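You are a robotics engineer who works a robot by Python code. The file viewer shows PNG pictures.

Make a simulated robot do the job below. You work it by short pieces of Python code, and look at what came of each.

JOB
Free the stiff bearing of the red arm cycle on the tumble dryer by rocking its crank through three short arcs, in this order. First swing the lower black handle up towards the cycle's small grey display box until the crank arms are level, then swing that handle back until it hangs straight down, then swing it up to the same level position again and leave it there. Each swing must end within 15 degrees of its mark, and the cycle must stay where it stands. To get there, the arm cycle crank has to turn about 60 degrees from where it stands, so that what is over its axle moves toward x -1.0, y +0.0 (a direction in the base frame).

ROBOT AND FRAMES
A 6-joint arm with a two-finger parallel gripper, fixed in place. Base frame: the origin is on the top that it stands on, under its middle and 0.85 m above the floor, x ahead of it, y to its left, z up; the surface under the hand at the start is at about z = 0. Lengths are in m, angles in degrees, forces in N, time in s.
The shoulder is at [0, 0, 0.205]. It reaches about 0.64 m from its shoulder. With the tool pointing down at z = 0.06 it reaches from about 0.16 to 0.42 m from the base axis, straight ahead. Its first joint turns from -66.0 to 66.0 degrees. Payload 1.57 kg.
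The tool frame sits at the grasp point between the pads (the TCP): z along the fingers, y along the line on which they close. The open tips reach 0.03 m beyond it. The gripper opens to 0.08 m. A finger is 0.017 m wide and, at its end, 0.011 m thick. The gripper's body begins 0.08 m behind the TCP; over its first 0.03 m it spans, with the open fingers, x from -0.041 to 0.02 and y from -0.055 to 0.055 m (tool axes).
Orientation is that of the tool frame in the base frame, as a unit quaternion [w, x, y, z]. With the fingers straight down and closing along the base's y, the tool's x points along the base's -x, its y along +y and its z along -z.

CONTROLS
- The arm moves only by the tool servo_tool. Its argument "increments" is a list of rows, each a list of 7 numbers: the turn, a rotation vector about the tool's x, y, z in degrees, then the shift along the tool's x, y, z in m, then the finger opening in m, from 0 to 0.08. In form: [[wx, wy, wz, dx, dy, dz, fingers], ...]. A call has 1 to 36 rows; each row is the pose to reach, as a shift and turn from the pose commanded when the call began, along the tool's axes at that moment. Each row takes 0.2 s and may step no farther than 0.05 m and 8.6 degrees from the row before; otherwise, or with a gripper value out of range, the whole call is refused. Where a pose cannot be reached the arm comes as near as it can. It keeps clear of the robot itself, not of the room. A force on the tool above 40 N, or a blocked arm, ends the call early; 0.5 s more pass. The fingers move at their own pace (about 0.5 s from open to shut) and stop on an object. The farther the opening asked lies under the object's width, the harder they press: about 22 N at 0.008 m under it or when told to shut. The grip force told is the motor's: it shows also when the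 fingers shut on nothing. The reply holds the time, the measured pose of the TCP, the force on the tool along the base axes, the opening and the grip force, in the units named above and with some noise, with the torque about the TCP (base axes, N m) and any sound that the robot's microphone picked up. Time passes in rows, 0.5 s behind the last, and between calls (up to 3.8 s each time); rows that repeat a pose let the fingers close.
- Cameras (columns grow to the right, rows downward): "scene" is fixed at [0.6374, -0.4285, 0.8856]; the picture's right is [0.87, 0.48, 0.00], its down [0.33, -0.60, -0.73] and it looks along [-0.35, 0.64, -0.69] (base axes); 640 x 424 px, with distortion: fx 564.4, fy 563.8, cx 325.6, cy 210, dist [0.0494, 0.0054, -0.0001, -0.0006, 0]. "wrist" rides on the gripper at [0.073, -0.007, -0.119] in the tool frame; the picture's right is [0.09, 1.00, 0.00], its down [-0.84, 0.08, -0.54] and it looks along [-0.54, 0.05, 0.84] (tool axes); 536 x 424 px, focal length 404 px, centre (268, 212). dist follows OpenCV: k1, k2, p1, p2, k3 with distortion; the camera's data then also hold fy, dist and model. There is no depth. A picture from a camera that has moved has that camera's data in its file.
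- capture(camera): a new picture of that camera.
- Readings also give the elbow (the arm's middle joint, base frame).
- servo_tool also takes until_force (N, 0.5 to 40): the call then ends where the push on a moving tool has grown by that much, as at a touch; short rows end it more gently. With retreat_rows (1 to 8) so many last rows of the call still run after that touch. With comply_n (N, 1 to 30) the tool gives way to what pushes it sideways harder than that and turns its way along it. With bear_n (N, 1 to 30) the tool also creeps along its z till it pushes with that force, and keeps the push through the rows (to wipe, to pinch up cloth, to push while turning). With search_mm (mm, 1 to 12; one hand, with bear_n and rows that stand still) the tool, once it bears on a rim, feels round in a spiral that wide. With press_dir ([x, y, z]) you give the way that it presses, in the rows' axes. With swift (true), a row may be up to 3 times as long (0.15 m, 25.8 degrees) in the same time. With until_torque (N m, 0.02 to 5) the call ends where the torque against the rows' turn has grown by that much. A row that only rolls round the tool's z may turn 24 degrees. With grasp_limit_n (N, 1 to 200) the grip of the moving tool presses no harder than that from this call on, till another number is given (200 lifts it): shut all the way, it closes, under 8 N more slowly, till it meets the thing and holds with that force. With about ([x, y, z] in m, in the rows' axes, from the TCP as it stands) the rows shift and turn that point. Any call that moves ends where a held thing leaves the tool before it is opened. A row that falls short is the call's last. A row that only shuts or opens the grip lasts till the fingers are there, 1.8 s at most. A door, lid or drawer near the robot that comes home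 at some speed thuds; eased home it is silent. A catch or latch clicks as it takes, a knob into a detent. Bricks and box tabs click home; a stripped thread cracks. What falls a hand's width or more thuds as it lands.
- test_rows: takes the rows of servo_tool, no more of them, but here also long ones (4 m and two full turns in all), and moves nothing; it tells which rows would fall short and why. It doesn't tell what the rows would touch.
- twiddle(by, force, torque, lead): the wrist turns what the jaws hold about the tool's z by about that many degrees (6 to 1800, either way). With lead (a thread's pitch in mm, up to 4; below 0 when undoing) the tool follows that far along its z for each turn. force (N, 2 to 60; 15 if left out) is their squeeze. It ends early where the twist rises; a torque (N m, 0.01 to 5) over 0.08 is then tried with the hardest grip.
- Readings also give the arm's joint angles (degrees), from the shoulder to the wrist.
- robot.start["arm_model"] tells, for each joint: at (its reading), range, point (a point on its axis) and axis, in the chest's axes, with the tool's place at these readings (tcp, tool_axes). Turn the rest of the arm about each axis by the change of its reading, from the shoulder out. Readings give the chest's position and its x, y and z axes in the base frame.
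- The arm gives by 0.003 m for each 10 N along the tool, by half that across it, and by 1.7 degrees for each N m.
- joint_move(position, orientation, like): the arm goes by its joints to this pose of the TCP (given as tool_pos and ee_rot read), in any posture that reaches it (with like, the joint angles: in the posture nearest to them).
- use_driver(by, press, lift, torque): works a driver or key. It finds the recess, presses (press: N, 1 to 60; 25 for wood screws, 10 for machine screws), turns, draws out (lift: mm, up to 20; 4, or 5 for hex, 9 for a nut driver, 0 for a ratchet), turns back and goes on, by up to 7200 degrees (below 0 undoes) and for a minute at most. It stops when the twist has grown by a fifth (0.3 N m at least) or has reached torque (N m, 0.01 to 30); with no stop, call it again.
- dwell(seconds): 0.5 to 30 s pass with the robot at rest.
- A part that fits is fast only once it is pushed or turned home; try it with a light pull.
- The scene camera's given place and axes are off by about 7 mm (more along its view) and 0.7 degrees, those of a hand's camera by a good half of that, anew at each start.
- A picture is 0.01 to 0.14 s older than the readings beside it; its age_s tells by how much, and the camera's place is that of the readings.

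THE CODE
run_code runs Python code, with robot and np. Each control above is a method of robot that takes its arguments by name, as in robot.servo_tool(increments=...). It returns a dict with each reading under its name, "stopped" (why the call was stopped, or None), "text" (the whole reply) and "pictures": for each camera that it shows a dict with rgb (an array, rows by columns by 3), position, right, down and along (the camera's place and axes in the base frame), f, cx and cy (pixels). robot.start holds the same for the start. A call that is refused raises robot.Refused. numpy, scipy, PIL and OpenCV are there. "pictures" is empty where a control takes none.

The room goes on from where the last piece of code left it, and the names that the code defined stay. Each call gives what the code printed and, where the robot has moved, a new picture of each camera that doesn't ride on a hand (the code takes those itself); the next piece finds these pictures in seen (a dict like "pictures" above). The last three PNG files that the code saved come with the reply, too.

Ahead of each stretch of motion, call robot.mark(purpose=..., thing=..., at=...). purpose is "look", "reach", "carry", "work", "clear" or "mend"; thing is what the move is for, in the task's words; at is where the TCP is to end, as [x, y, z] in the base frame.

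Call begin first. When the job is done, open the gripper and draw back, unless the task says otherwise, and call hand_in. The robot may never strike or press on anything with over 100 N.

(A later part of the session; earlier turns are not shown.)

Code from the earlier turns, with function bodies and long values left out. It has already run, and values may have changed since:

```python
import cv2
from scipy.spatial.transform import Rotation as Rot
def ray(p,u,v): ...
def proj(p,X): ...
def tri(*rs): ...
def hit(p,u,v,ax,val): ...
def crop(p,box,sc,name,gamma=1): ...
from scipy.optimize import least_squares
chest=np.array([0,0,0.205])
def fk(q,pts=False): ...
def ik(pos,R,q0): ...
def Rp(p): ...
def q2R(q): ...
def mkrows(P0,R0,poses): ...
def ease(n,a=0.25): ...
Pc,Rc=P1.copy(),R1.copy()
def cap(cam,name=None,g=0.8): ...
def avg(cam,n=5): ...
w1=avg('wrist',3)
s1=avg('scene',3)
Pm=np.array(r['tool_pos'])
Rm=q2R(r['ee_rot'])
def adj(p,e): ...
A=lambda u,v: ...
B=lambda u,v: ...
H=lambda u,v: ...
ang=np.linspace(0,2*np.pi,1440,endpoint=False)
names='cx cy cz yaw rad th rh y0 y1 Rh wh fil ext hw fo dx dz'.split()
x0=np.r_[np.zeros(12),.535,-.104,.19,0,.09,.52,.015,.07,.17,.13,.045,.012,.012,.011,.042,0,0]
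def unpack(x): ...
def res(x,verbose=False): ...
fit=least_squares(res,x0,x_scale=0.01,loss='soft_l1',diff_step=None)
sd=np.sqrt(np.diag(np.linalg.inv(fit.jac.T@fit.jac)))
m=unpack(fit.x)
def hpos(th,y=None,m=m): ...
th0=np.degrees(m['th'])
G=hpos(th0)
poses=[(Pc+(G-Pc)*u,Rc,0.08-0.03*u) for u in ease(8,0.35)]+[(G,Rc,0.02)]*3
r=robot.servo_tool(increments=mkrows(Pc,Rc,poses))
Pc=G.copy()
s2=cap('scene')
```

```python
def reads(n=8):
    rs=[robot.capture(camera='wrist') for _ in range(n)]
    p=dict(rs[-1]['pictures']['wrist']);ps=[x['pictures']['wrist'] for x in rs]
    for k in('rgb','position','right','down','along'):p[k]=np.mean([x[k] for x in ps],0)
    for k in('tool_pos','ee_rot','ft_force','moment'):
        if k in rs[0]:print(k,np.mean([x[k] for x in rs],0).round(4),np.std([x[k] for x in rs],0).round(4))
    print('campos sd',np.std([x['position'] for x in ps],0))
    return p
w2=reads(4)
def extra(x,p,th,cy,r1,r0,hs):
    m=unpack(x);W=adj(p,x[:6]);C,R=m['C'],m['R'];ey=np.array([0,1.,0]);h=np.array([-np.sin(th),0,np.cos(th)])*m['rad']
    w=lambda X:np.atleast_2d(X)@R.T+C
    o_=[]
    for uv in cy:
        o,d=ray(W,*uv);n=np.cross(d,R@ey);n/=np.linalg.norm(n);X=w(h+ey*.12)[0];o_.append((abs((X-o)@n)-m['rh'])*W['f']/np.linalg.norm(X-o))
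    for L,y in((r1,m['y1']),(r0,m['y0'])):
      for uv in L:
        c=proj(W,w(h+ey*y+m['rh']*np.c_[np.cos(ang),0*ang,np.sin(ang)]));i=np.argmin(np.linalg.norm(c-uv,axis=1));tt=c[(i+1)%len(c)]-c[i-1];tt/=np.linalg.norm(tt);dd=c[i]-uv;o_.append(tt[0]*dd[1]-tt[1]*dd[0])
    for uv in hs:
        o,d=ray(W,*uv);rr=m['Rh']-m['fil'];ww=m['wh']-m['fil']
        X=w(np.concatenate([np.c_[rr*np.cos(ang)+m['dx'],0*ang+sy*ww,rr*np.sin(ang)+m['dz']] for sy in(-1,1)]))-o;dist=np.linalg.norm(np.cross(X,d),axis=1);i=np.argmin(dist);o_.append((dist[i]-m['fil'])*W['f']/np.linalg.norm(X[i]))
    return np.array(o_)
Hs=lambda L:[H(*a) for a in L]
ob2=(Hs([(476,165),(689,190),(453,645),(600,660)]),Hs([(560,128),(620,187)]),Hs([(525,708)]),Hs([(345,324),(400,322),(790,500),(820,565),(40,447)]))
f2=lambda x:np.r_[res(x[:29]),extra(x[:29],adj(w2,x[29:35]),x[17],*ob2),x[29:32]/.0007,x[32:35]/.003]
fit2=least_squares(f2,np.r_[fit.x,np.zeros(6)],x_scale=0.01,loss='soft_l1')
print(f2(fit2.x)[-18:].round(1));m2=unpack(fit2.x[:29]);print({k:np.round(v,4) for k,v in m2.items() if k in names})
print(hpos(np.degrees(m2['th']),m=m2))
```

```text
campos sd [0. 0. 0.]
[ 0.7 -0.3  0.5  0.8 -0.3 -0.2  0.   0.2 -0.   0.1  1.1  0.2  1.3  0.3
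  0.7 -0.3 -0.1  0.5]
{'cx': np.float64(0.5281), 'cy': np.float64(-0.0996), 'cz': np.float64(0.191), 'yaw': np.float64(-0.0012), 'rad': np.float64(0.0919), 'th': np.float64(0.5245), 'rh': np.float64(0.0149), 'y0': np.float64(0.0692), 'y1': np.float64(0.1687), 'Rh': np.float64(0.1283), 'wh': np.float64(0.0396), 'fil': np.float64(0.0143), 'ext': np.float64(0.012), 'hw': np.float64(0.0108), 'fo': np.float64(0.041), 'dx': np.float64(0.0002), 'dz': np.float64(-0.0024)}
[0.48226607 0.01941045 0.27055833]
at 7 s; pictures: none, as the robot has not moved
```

```python
rad=0.091;th0=30.1
pit=np.poly1d(np.polyfit([0,th0,90],[33.5,40,49],2))
def arcP(th):
    a,b=np.radians(th),np.radians(th0)
    return G+rad*np.array([-np.sin(a)+np.sin(b),0,np.cos(a)-np.cos(b)])
def arc(a,b,n): return [(arcP(t),Rp(pit(t)),0.02) for t in a+(b-a)*ease(n,0.18)]
poses=arc(th0,90,22)
rows=mkrows(Pc,Rc,poses)
t=robot.test_rows(increments=rows)['text'];print(t)
if 'every row is in reach' in t:
    robot.mark(purpose="work",thing="arm cycle crank: first swing, lower handle up to level",at=[float(x) for x in poses[-1][0]])
    r=robot.servo_tool(increments=rows,until_force=20);print(r['text'],r['stopped'],poses[-1][0])
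    if not r['stopped']:Pc,Rc=poses[-1][:2]
    w3=cap('wrist','w3.png',0.6);s3=cap('scene');crop(s3,(240,190,520,424),4,'s3.png',0.7)
```

```text
every row is in reach
time_s: 11.6
tool_pos: [0.4376, 0.0257, 0.1957]
ee_rot: [0.251, 0.66, 0.662, 0.252]
ft_force: [-1.4, 1.7, 4.9]
moment: [0.09, -0.19, -0.03]
gripper_width: 0.0295
gripper_force: 22.0
joint angles: [-12.2, 21.4, 0.0, 94.8, -19.9, 24.0, 117.5]
elbow: [0.103, 0.0235, 0.4089]
joints allow a turn about the tool's z of: [50.0, -290.0]
chest position: [0.0006, -0.0005, 0.206]
chest axes: [[1.0, 0.0, 0.0001], [0.0, 1.0, 0.0], [-0.0001, 0.0, 1.0]] None [0.43747761 0.025      0.1919254 ]
at 12 s; pictures: scene, w3.png, s3.png
```

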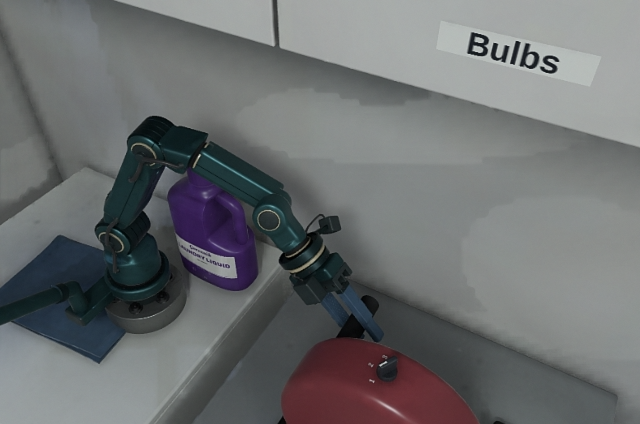

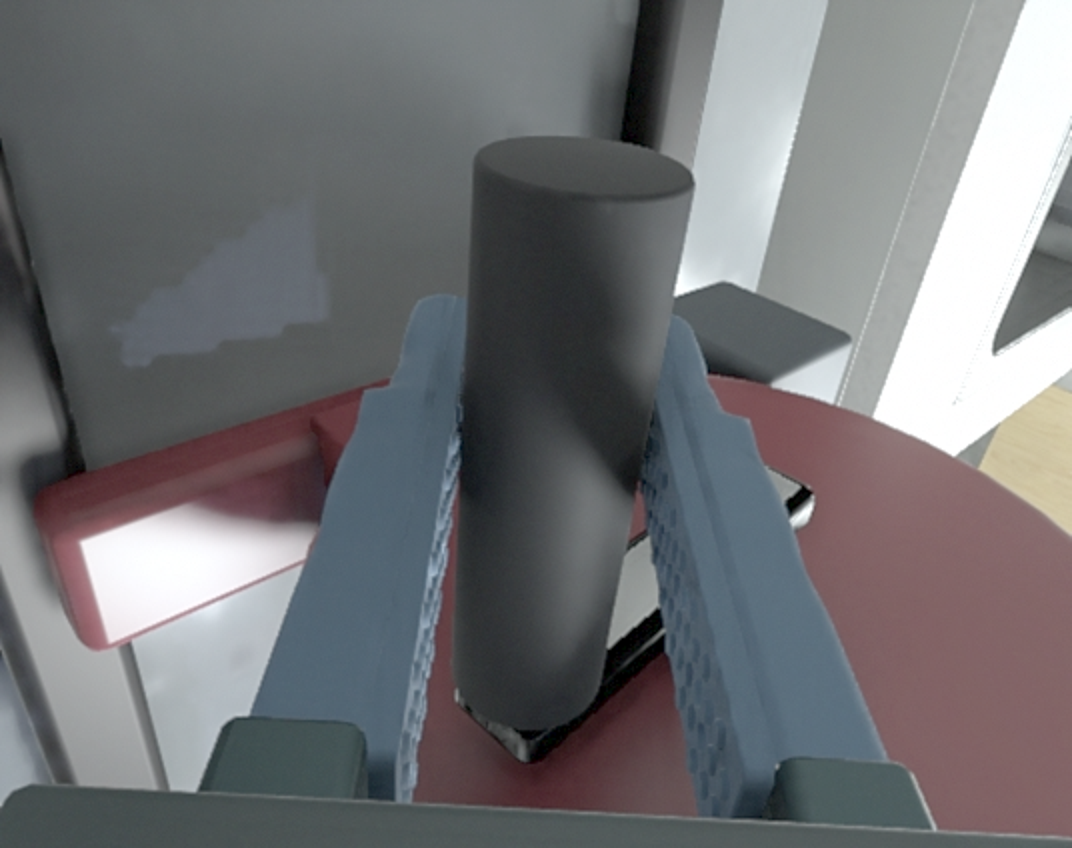

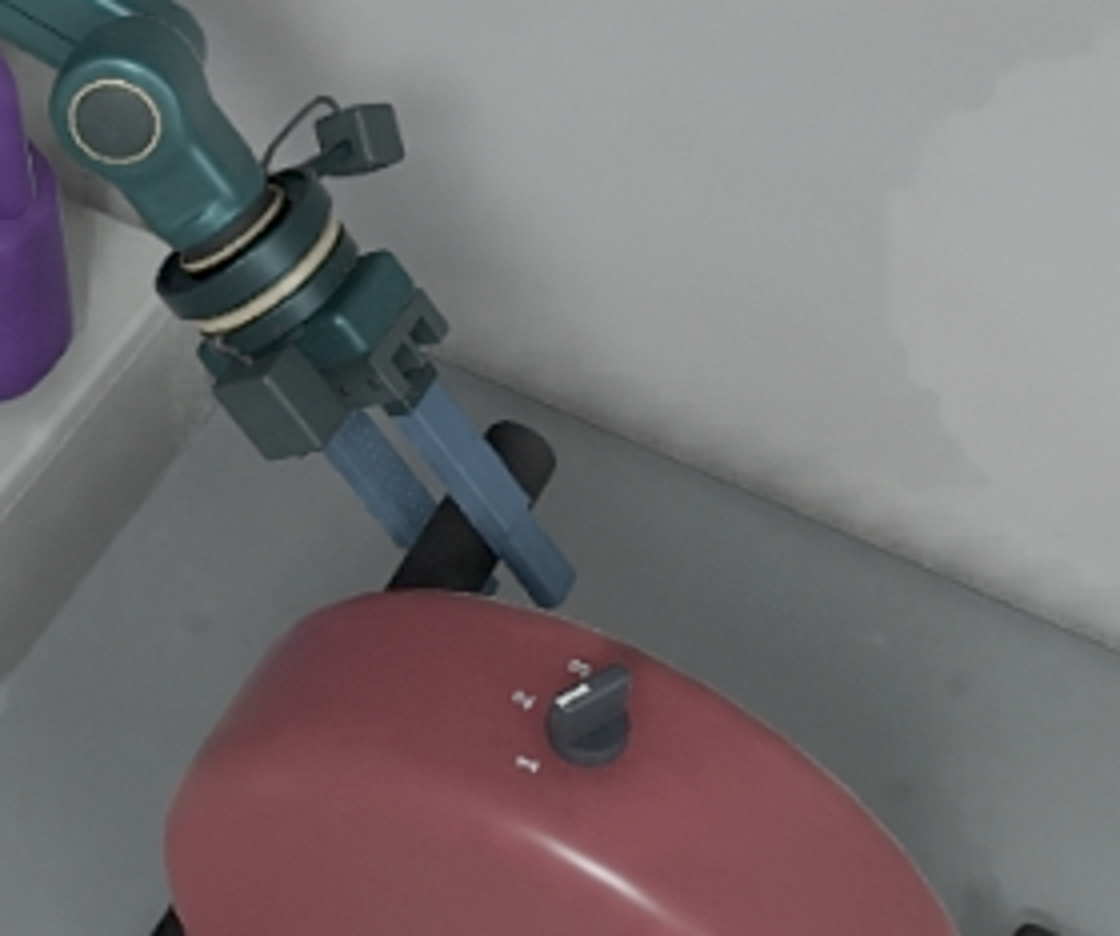

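```python
xw=fit2.x[:6];xs=fit2.x[6:12]
def ang_end(p,uv,e):
    W=adj(p,e);T=np.arange(-30,120,.1);c=proj(W,np.array([hpos(t,m2['y1'],m2) for t in T]));d=np.linalg.norm(c-uv,axis=1);return round(T[d.argmin()],1),round(d.min(),1)
print('handle end, wrist',ang_end(w3,H(583,168),xw),' scene',ang_end(s3,(240+519/4,190+454/4),xs))
W=adj(w3,xw);yy=m2['cy']+m2['y0']
a=hit(W,*H(609,650),1,yy);b=hit(W,*H(803,487),1,yy);print(a,b,'arm edge angle',np.degrees(np.arctan2(-(a-b)[0],(a-b)[2])))
poses=arc(90,-1,30);rows=mkrows(Pc,Rc,poses);print(robot.test_rows(increments=rows)['text'])
q=np.array(r['joint angles'])
for P,R,g in poses[4::5]:
    q,e=ik(P,R,q);print(P.round(3),q.round(0),round(e,4))
```

```text
handle end, wrist (np.float64(87.9), np.float64(6.6))  scene (np.float64(88.3), np.float64(1.8))
[ 0.4511 -0.0304  0.2034] [ 0.5364 -0.0304  0.1948] arm edge angle 84.24285737685183
every row is in reach
[0.439 0.025 0.209] [-12.  21.   0.  92. -19.  27. 116.] 0.0
[0.448 0.025 0.235] [-12.  21.   0.  86. -17.  30. 114.] 0.0
[0.465 0.025 0.257] [-12.  23.   0.  78. -16.  33. 112.] 0.0
[0.487 0.025 0.273] [-11.  27.   0.  69. -16.  35. 110.] 0.0
[0.513 0.025 0.282] [-11.  33.   0.  60. -16.  34. 109.] 0.0
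[0.53  0.025 0.283] [-10.  37.   0.  55. -16.  33. 109.] 0.0
at 12 s; pictures: scene
```

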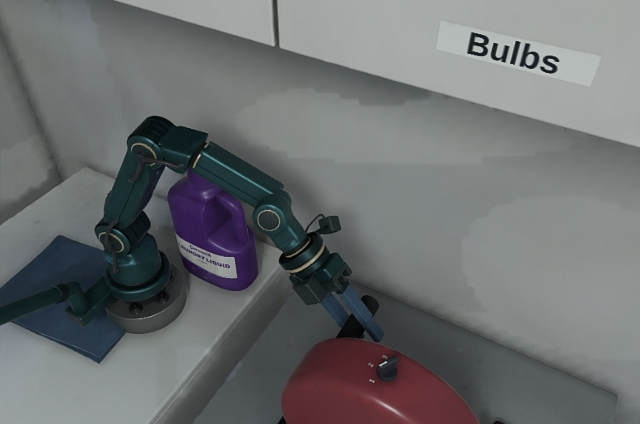

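```python
robot.mark(purpose="work",thing="arm cycle crank: second swing, lower handle back to hanging straight down",at=[float(x) for x in poses[-1][0]])
r=robot.servo_tool(increments=rows,until_force=22);print(r['text'],r['stopped'],poses[-1][0])
if not r['stopped']:Pc,Rc=poses[-1][:2]
w4=cap('wrist','w4.png',0.6);s4=cap('scene');crop(s4,(260,190,540,424),4,'s4.png',0.7)
```

```text
time_s: 18.3
tool_pos: [0.5283, 0.026, 0.2834]
ee_rot: [0.334, 0.624, 0.624, 0.332]
ft_force: [-3.7, -1.4, -2.6]
moment: [0.03, 0.1, -0.07]
gripper_width: 0.0295
gripper_force: 21.6
joint angles: [-10.7, 37.1, 0.0, 53.9, -16.2, 34.3, 109.5]
elbow: [0.1506, 0.0279, 0.3743]
joints allow a turn about the tool's z of: [60.0, -280.0]
chest position: [0.0006, -0.0005, 0.206]
chest axes: [[1.0, 0.0, 0.0], [0.0, 1.0, 0.0], [0.0, 0.0, 1.0]] None [0.53006578 0.025      0.28291154]
at 18 s; pictures: scene, w4.png, s4.png
```

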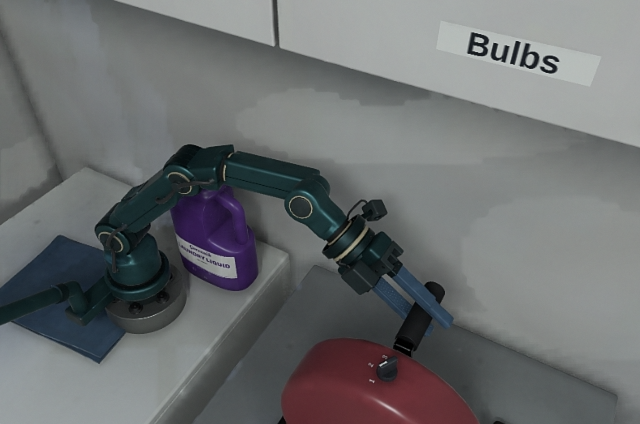

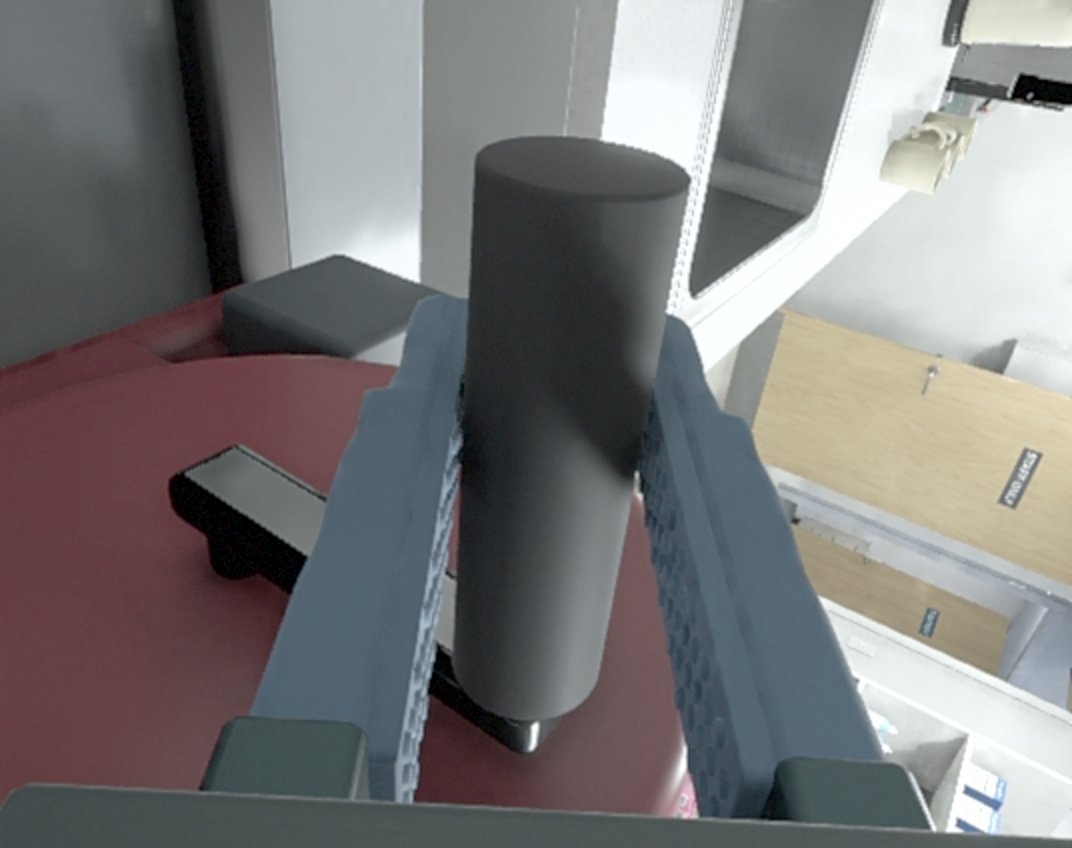

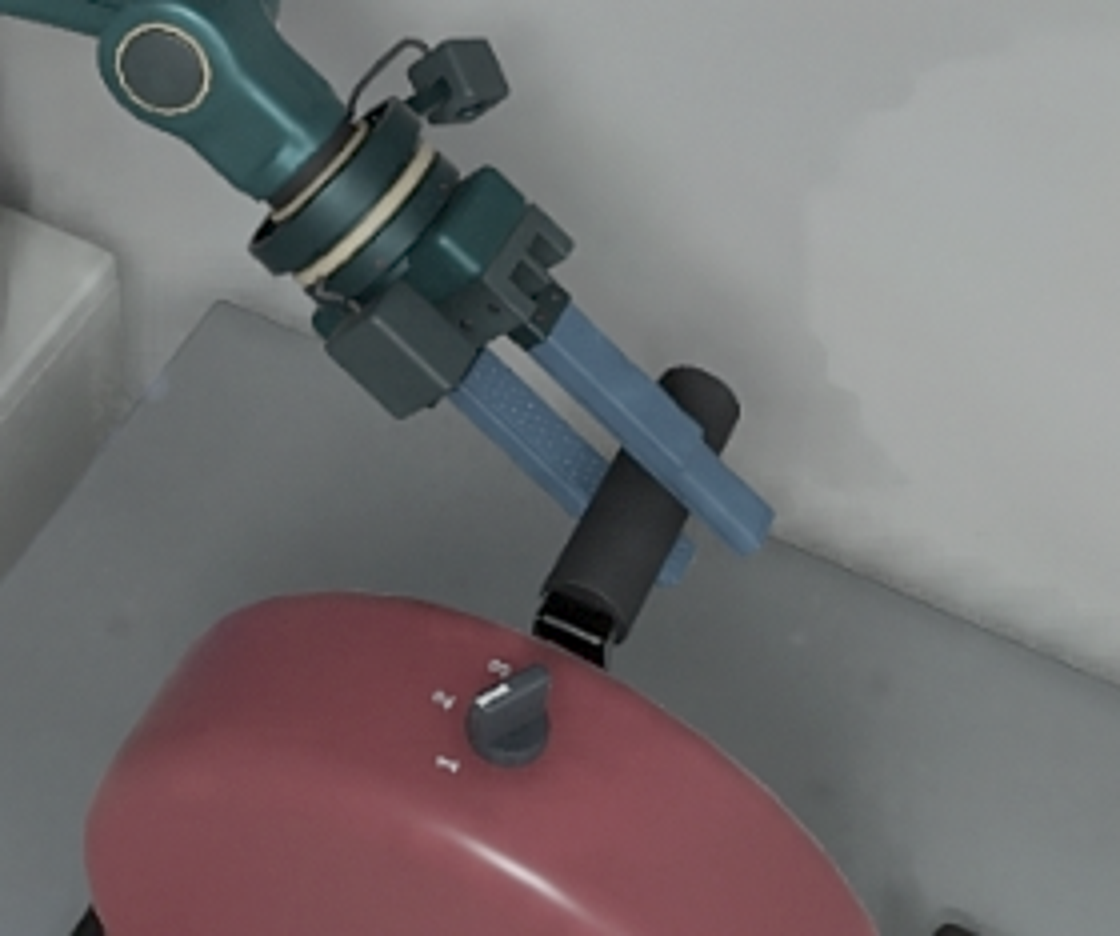

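```python
a1=ang_end(w4,H(582,168),xw);a2=ang_end(s4,(260+700/4,190+401/4),xs);print(a1,a2)
W=adj(w4,xw);a=hit(W,*H(450,655),1,yy);b=hit(W,*H(186,474),1,yy);print('arm edge angle',np.degrees(np.arctan2(-(a-b)[0],(a-b)[2])))
if abs(a1[0])<8 and abs(a2[0])<8:
    poses=arc(-1,92.5,30);rows=mkrows(Pc,Rc,poses)
    robot.mark(purpose="work",thing="arm cycle crank: third swing, lower handle up to level again",at=[float(x) for x in poses[-1][0]])
    r=robot.servo_tool(increments=rows,until_force=22);print(r['text'],r['stopped'],poses[-1][0])
    if not r['stopped']:Pc,Rc=poses[-1][:2]
    w5=cap('wrist','w5.png',0.6);s5=cap('scene');crop(s5,(240,190,520,424),4,'s5.png',0.7)
```

```text
(np.float64(0.7), np.float64(2.8)) (np.float64(0.8), np.float64(0.3))
arm edge angle 2.3779197860764585
time_s: 25.2
tool_pos: [0.4396, 0.0256, 0.1938]
ee_rot: [0.25, 0.659, 0.662, 0.255]
ft_force: [1.7, -1.7, 4.8]
moment: [0.19, -0.21, -0.06]
gripper_width: 0.0296
gripper_force: 21.8
joint angles: [-12.0, 21.6, 0.0, 95.2, -19.7, 23.1, 117.2]
elbow: [0.1025, 0.0202, 0.4077]
joints allow a turn about the tool's z of: [50.0, -290.0]
chest position: [0.0006, -0.0005, 0.206]
chest axes: [[1.0, 0.0, 0.0001], [0.0, 1.0, 0.0], [-0.0001, 0.0, 1.0]] None [0.43756422 0.025      0.18795604]
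at 25 s; pictures: scene, w5.png, s5.png
```

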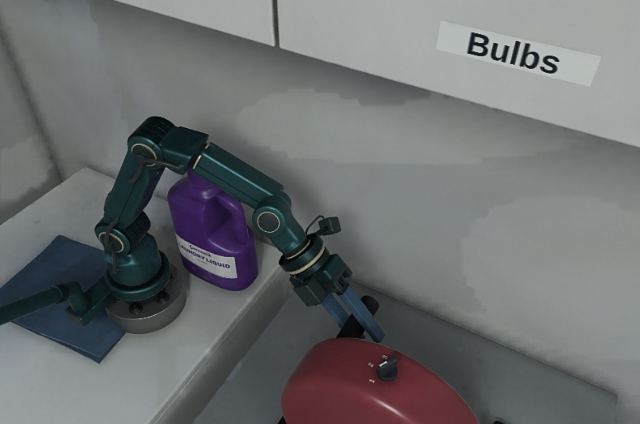

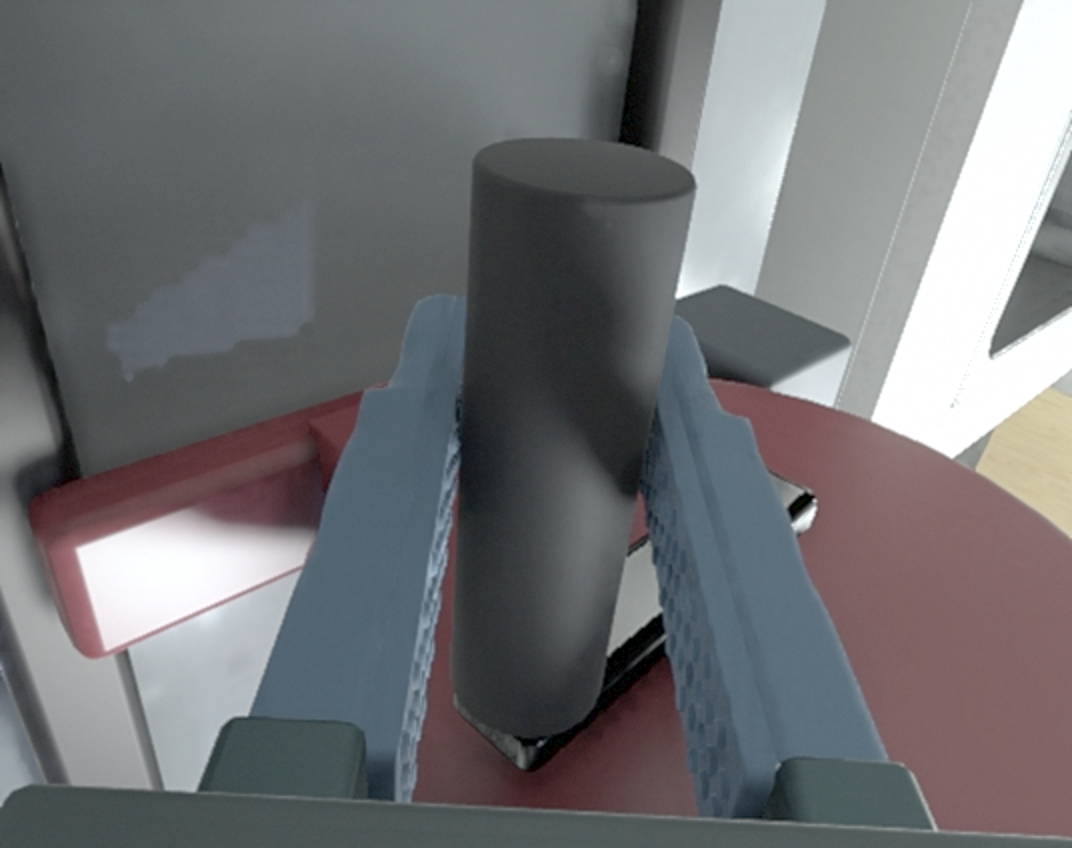

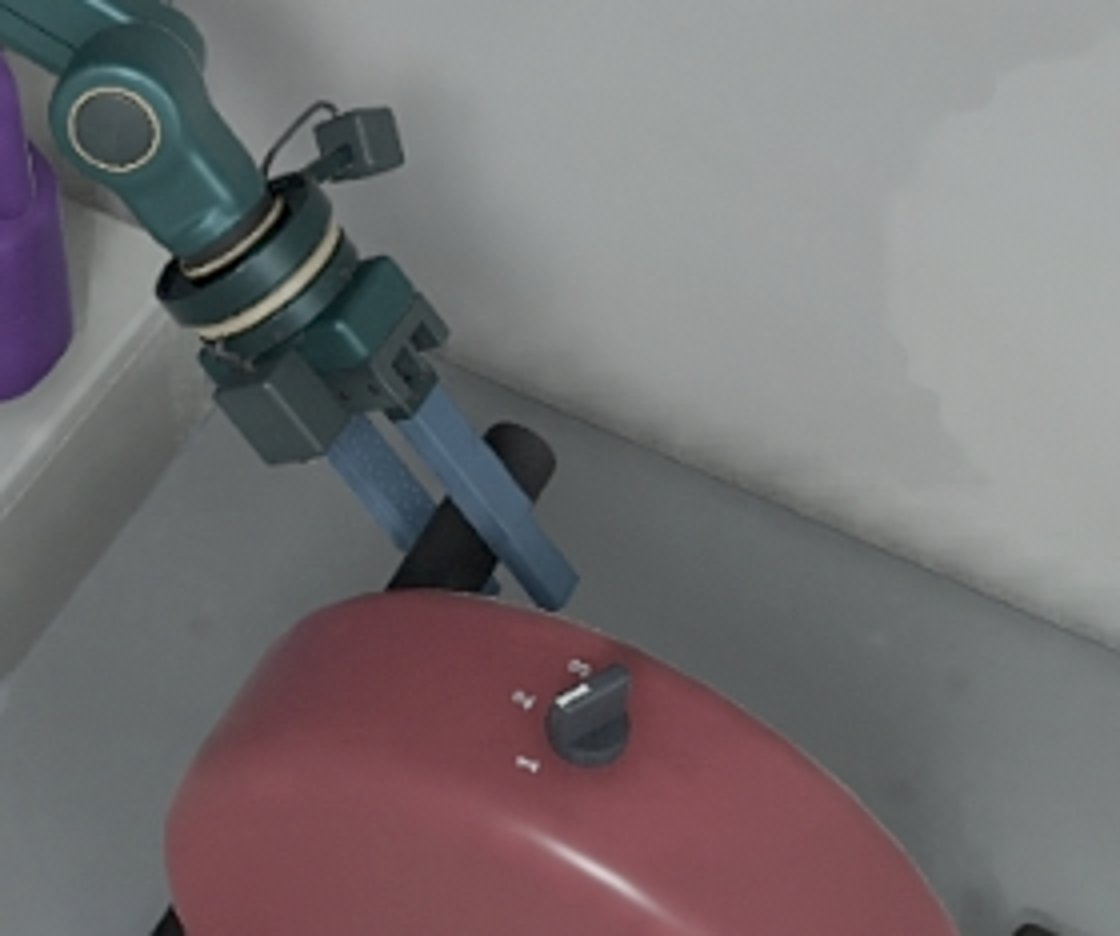

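```python
E=Pc-0.12*Rc[:,2]
poses=[(Pc,Rc,0.08)]*2+[(Pc+(E-Pc)*u,Rc,0.08) for u in ease(8,0.35)]
rows=mkrows(Pc,Rc,poses);t=robot.test_rows(increments=rows)['text'];print(t)
if 'every row is in reach' in t:
    robot.mark(purpose="clear",thing="black handle of the arm cycle's crank",at=[float(x) for x in E])
    r=robot.servo_tool(increments=rows);print(r['text']);Pc=E
    w6=cap('wrist','w6.png',0.6);s6=cap('scene');crop(s6,(240,190,520,424),4,'s6.png',0.7)
```

```text
every row is in reach
time_s: 28.5
tool_pos: [0.3581, 0.0263, 0.2798]
ee_rot: [0.249, 0.66, 0.664, 0.247]
ft_force: [0.7, 0.2, -0.5]
moment: [-0.01, -0.01, 0.03]
gripper_width: 0.0798
gripper_force: 0.1
joint angles: [-16.9, -0.8, 0.0, 98.4, -16.0, 43.7, 114.2]
elbow: [0.0227, 0.0074, 0.4313]
joints allow a turn about the tool's z of: [50.0, -280.0]
chest position: [0.0006, -0.0005, 0.206]
chest axes: [[1.0, 0.0, 0.0], [0.0, 1.0, 0.0], [0.0, 0.0, 1.0]]
at 29 s; pictures: scene, w6.png, s6.png
```

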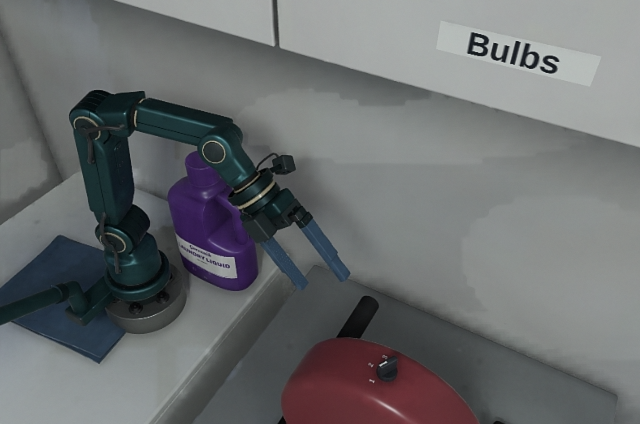

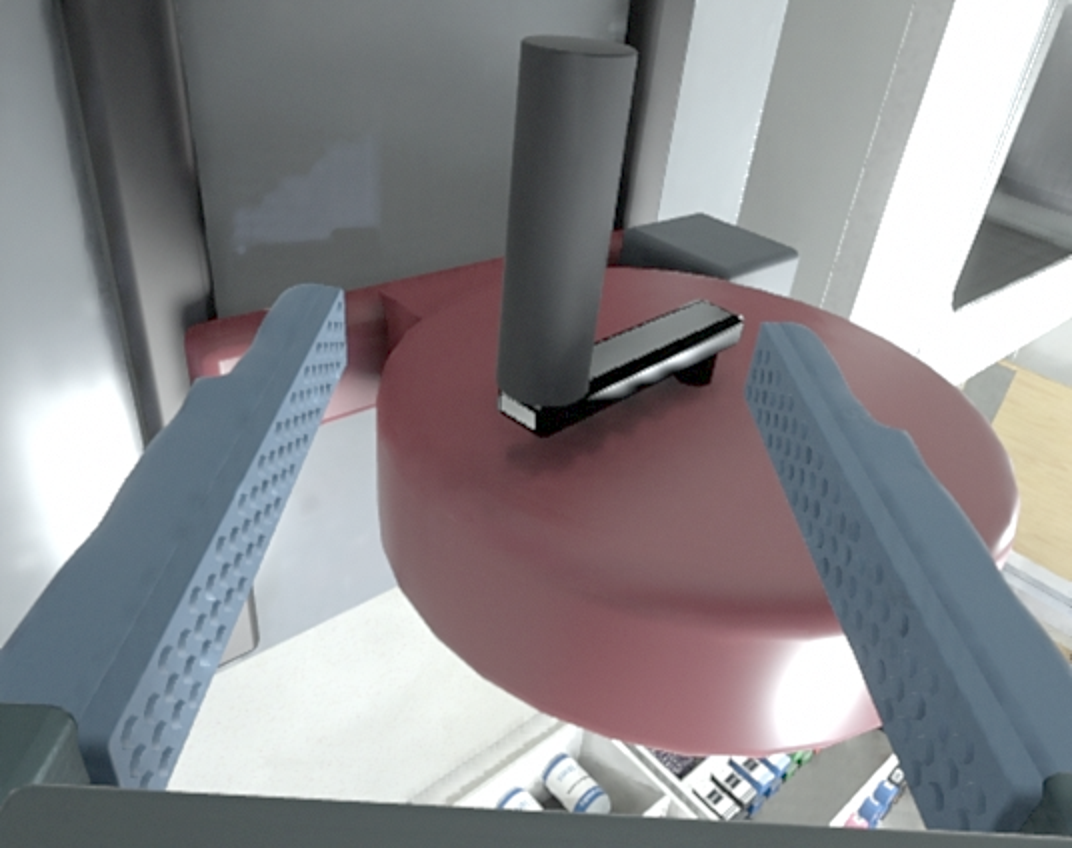

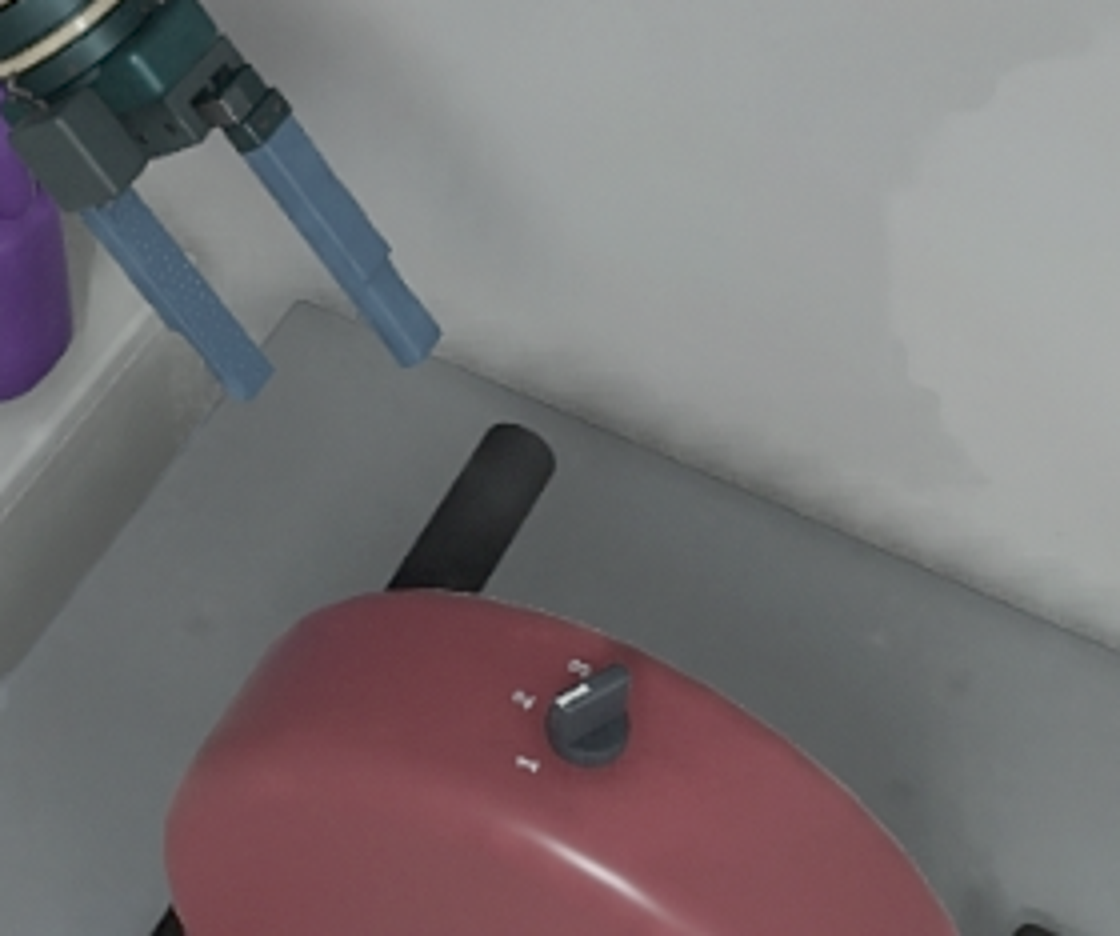

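```python
print(ang_end(w6,H(579,47),xw),ang_end(s6,(240+519/4,190+456/4),xs))
W=adj(w6,xw);a=hit(W,*H(595,345),1,yy);b=hit(W,*H(700,300),1,yy);print('arm edge angle',np.degrees(np.arctan2(-(a-b)[0],(a-b)[2])))
g=lambda p:np.float32(p['rgb']).mean(2)
c=cv2.matchTemplate(g(s6)[340:400,352:412],g(scene0)[352:388,364:400],cv2.TM_CCOEFF_NORMED);print('knob shift px',np.array(np.unravel_index(c.argmax(),c.shape))-12,c.max())
```

```text
(np.float64(88.7), np.float64(3.4)) (np.float64(89.0), np.float64(1.7))
arm edge angle 84.15274455872678
knob shift px [0 0] 0.9982835
at 29 s; pictures: none, as the robot has not moved
```

Request:
hand_in()

```text
Handed in.
```

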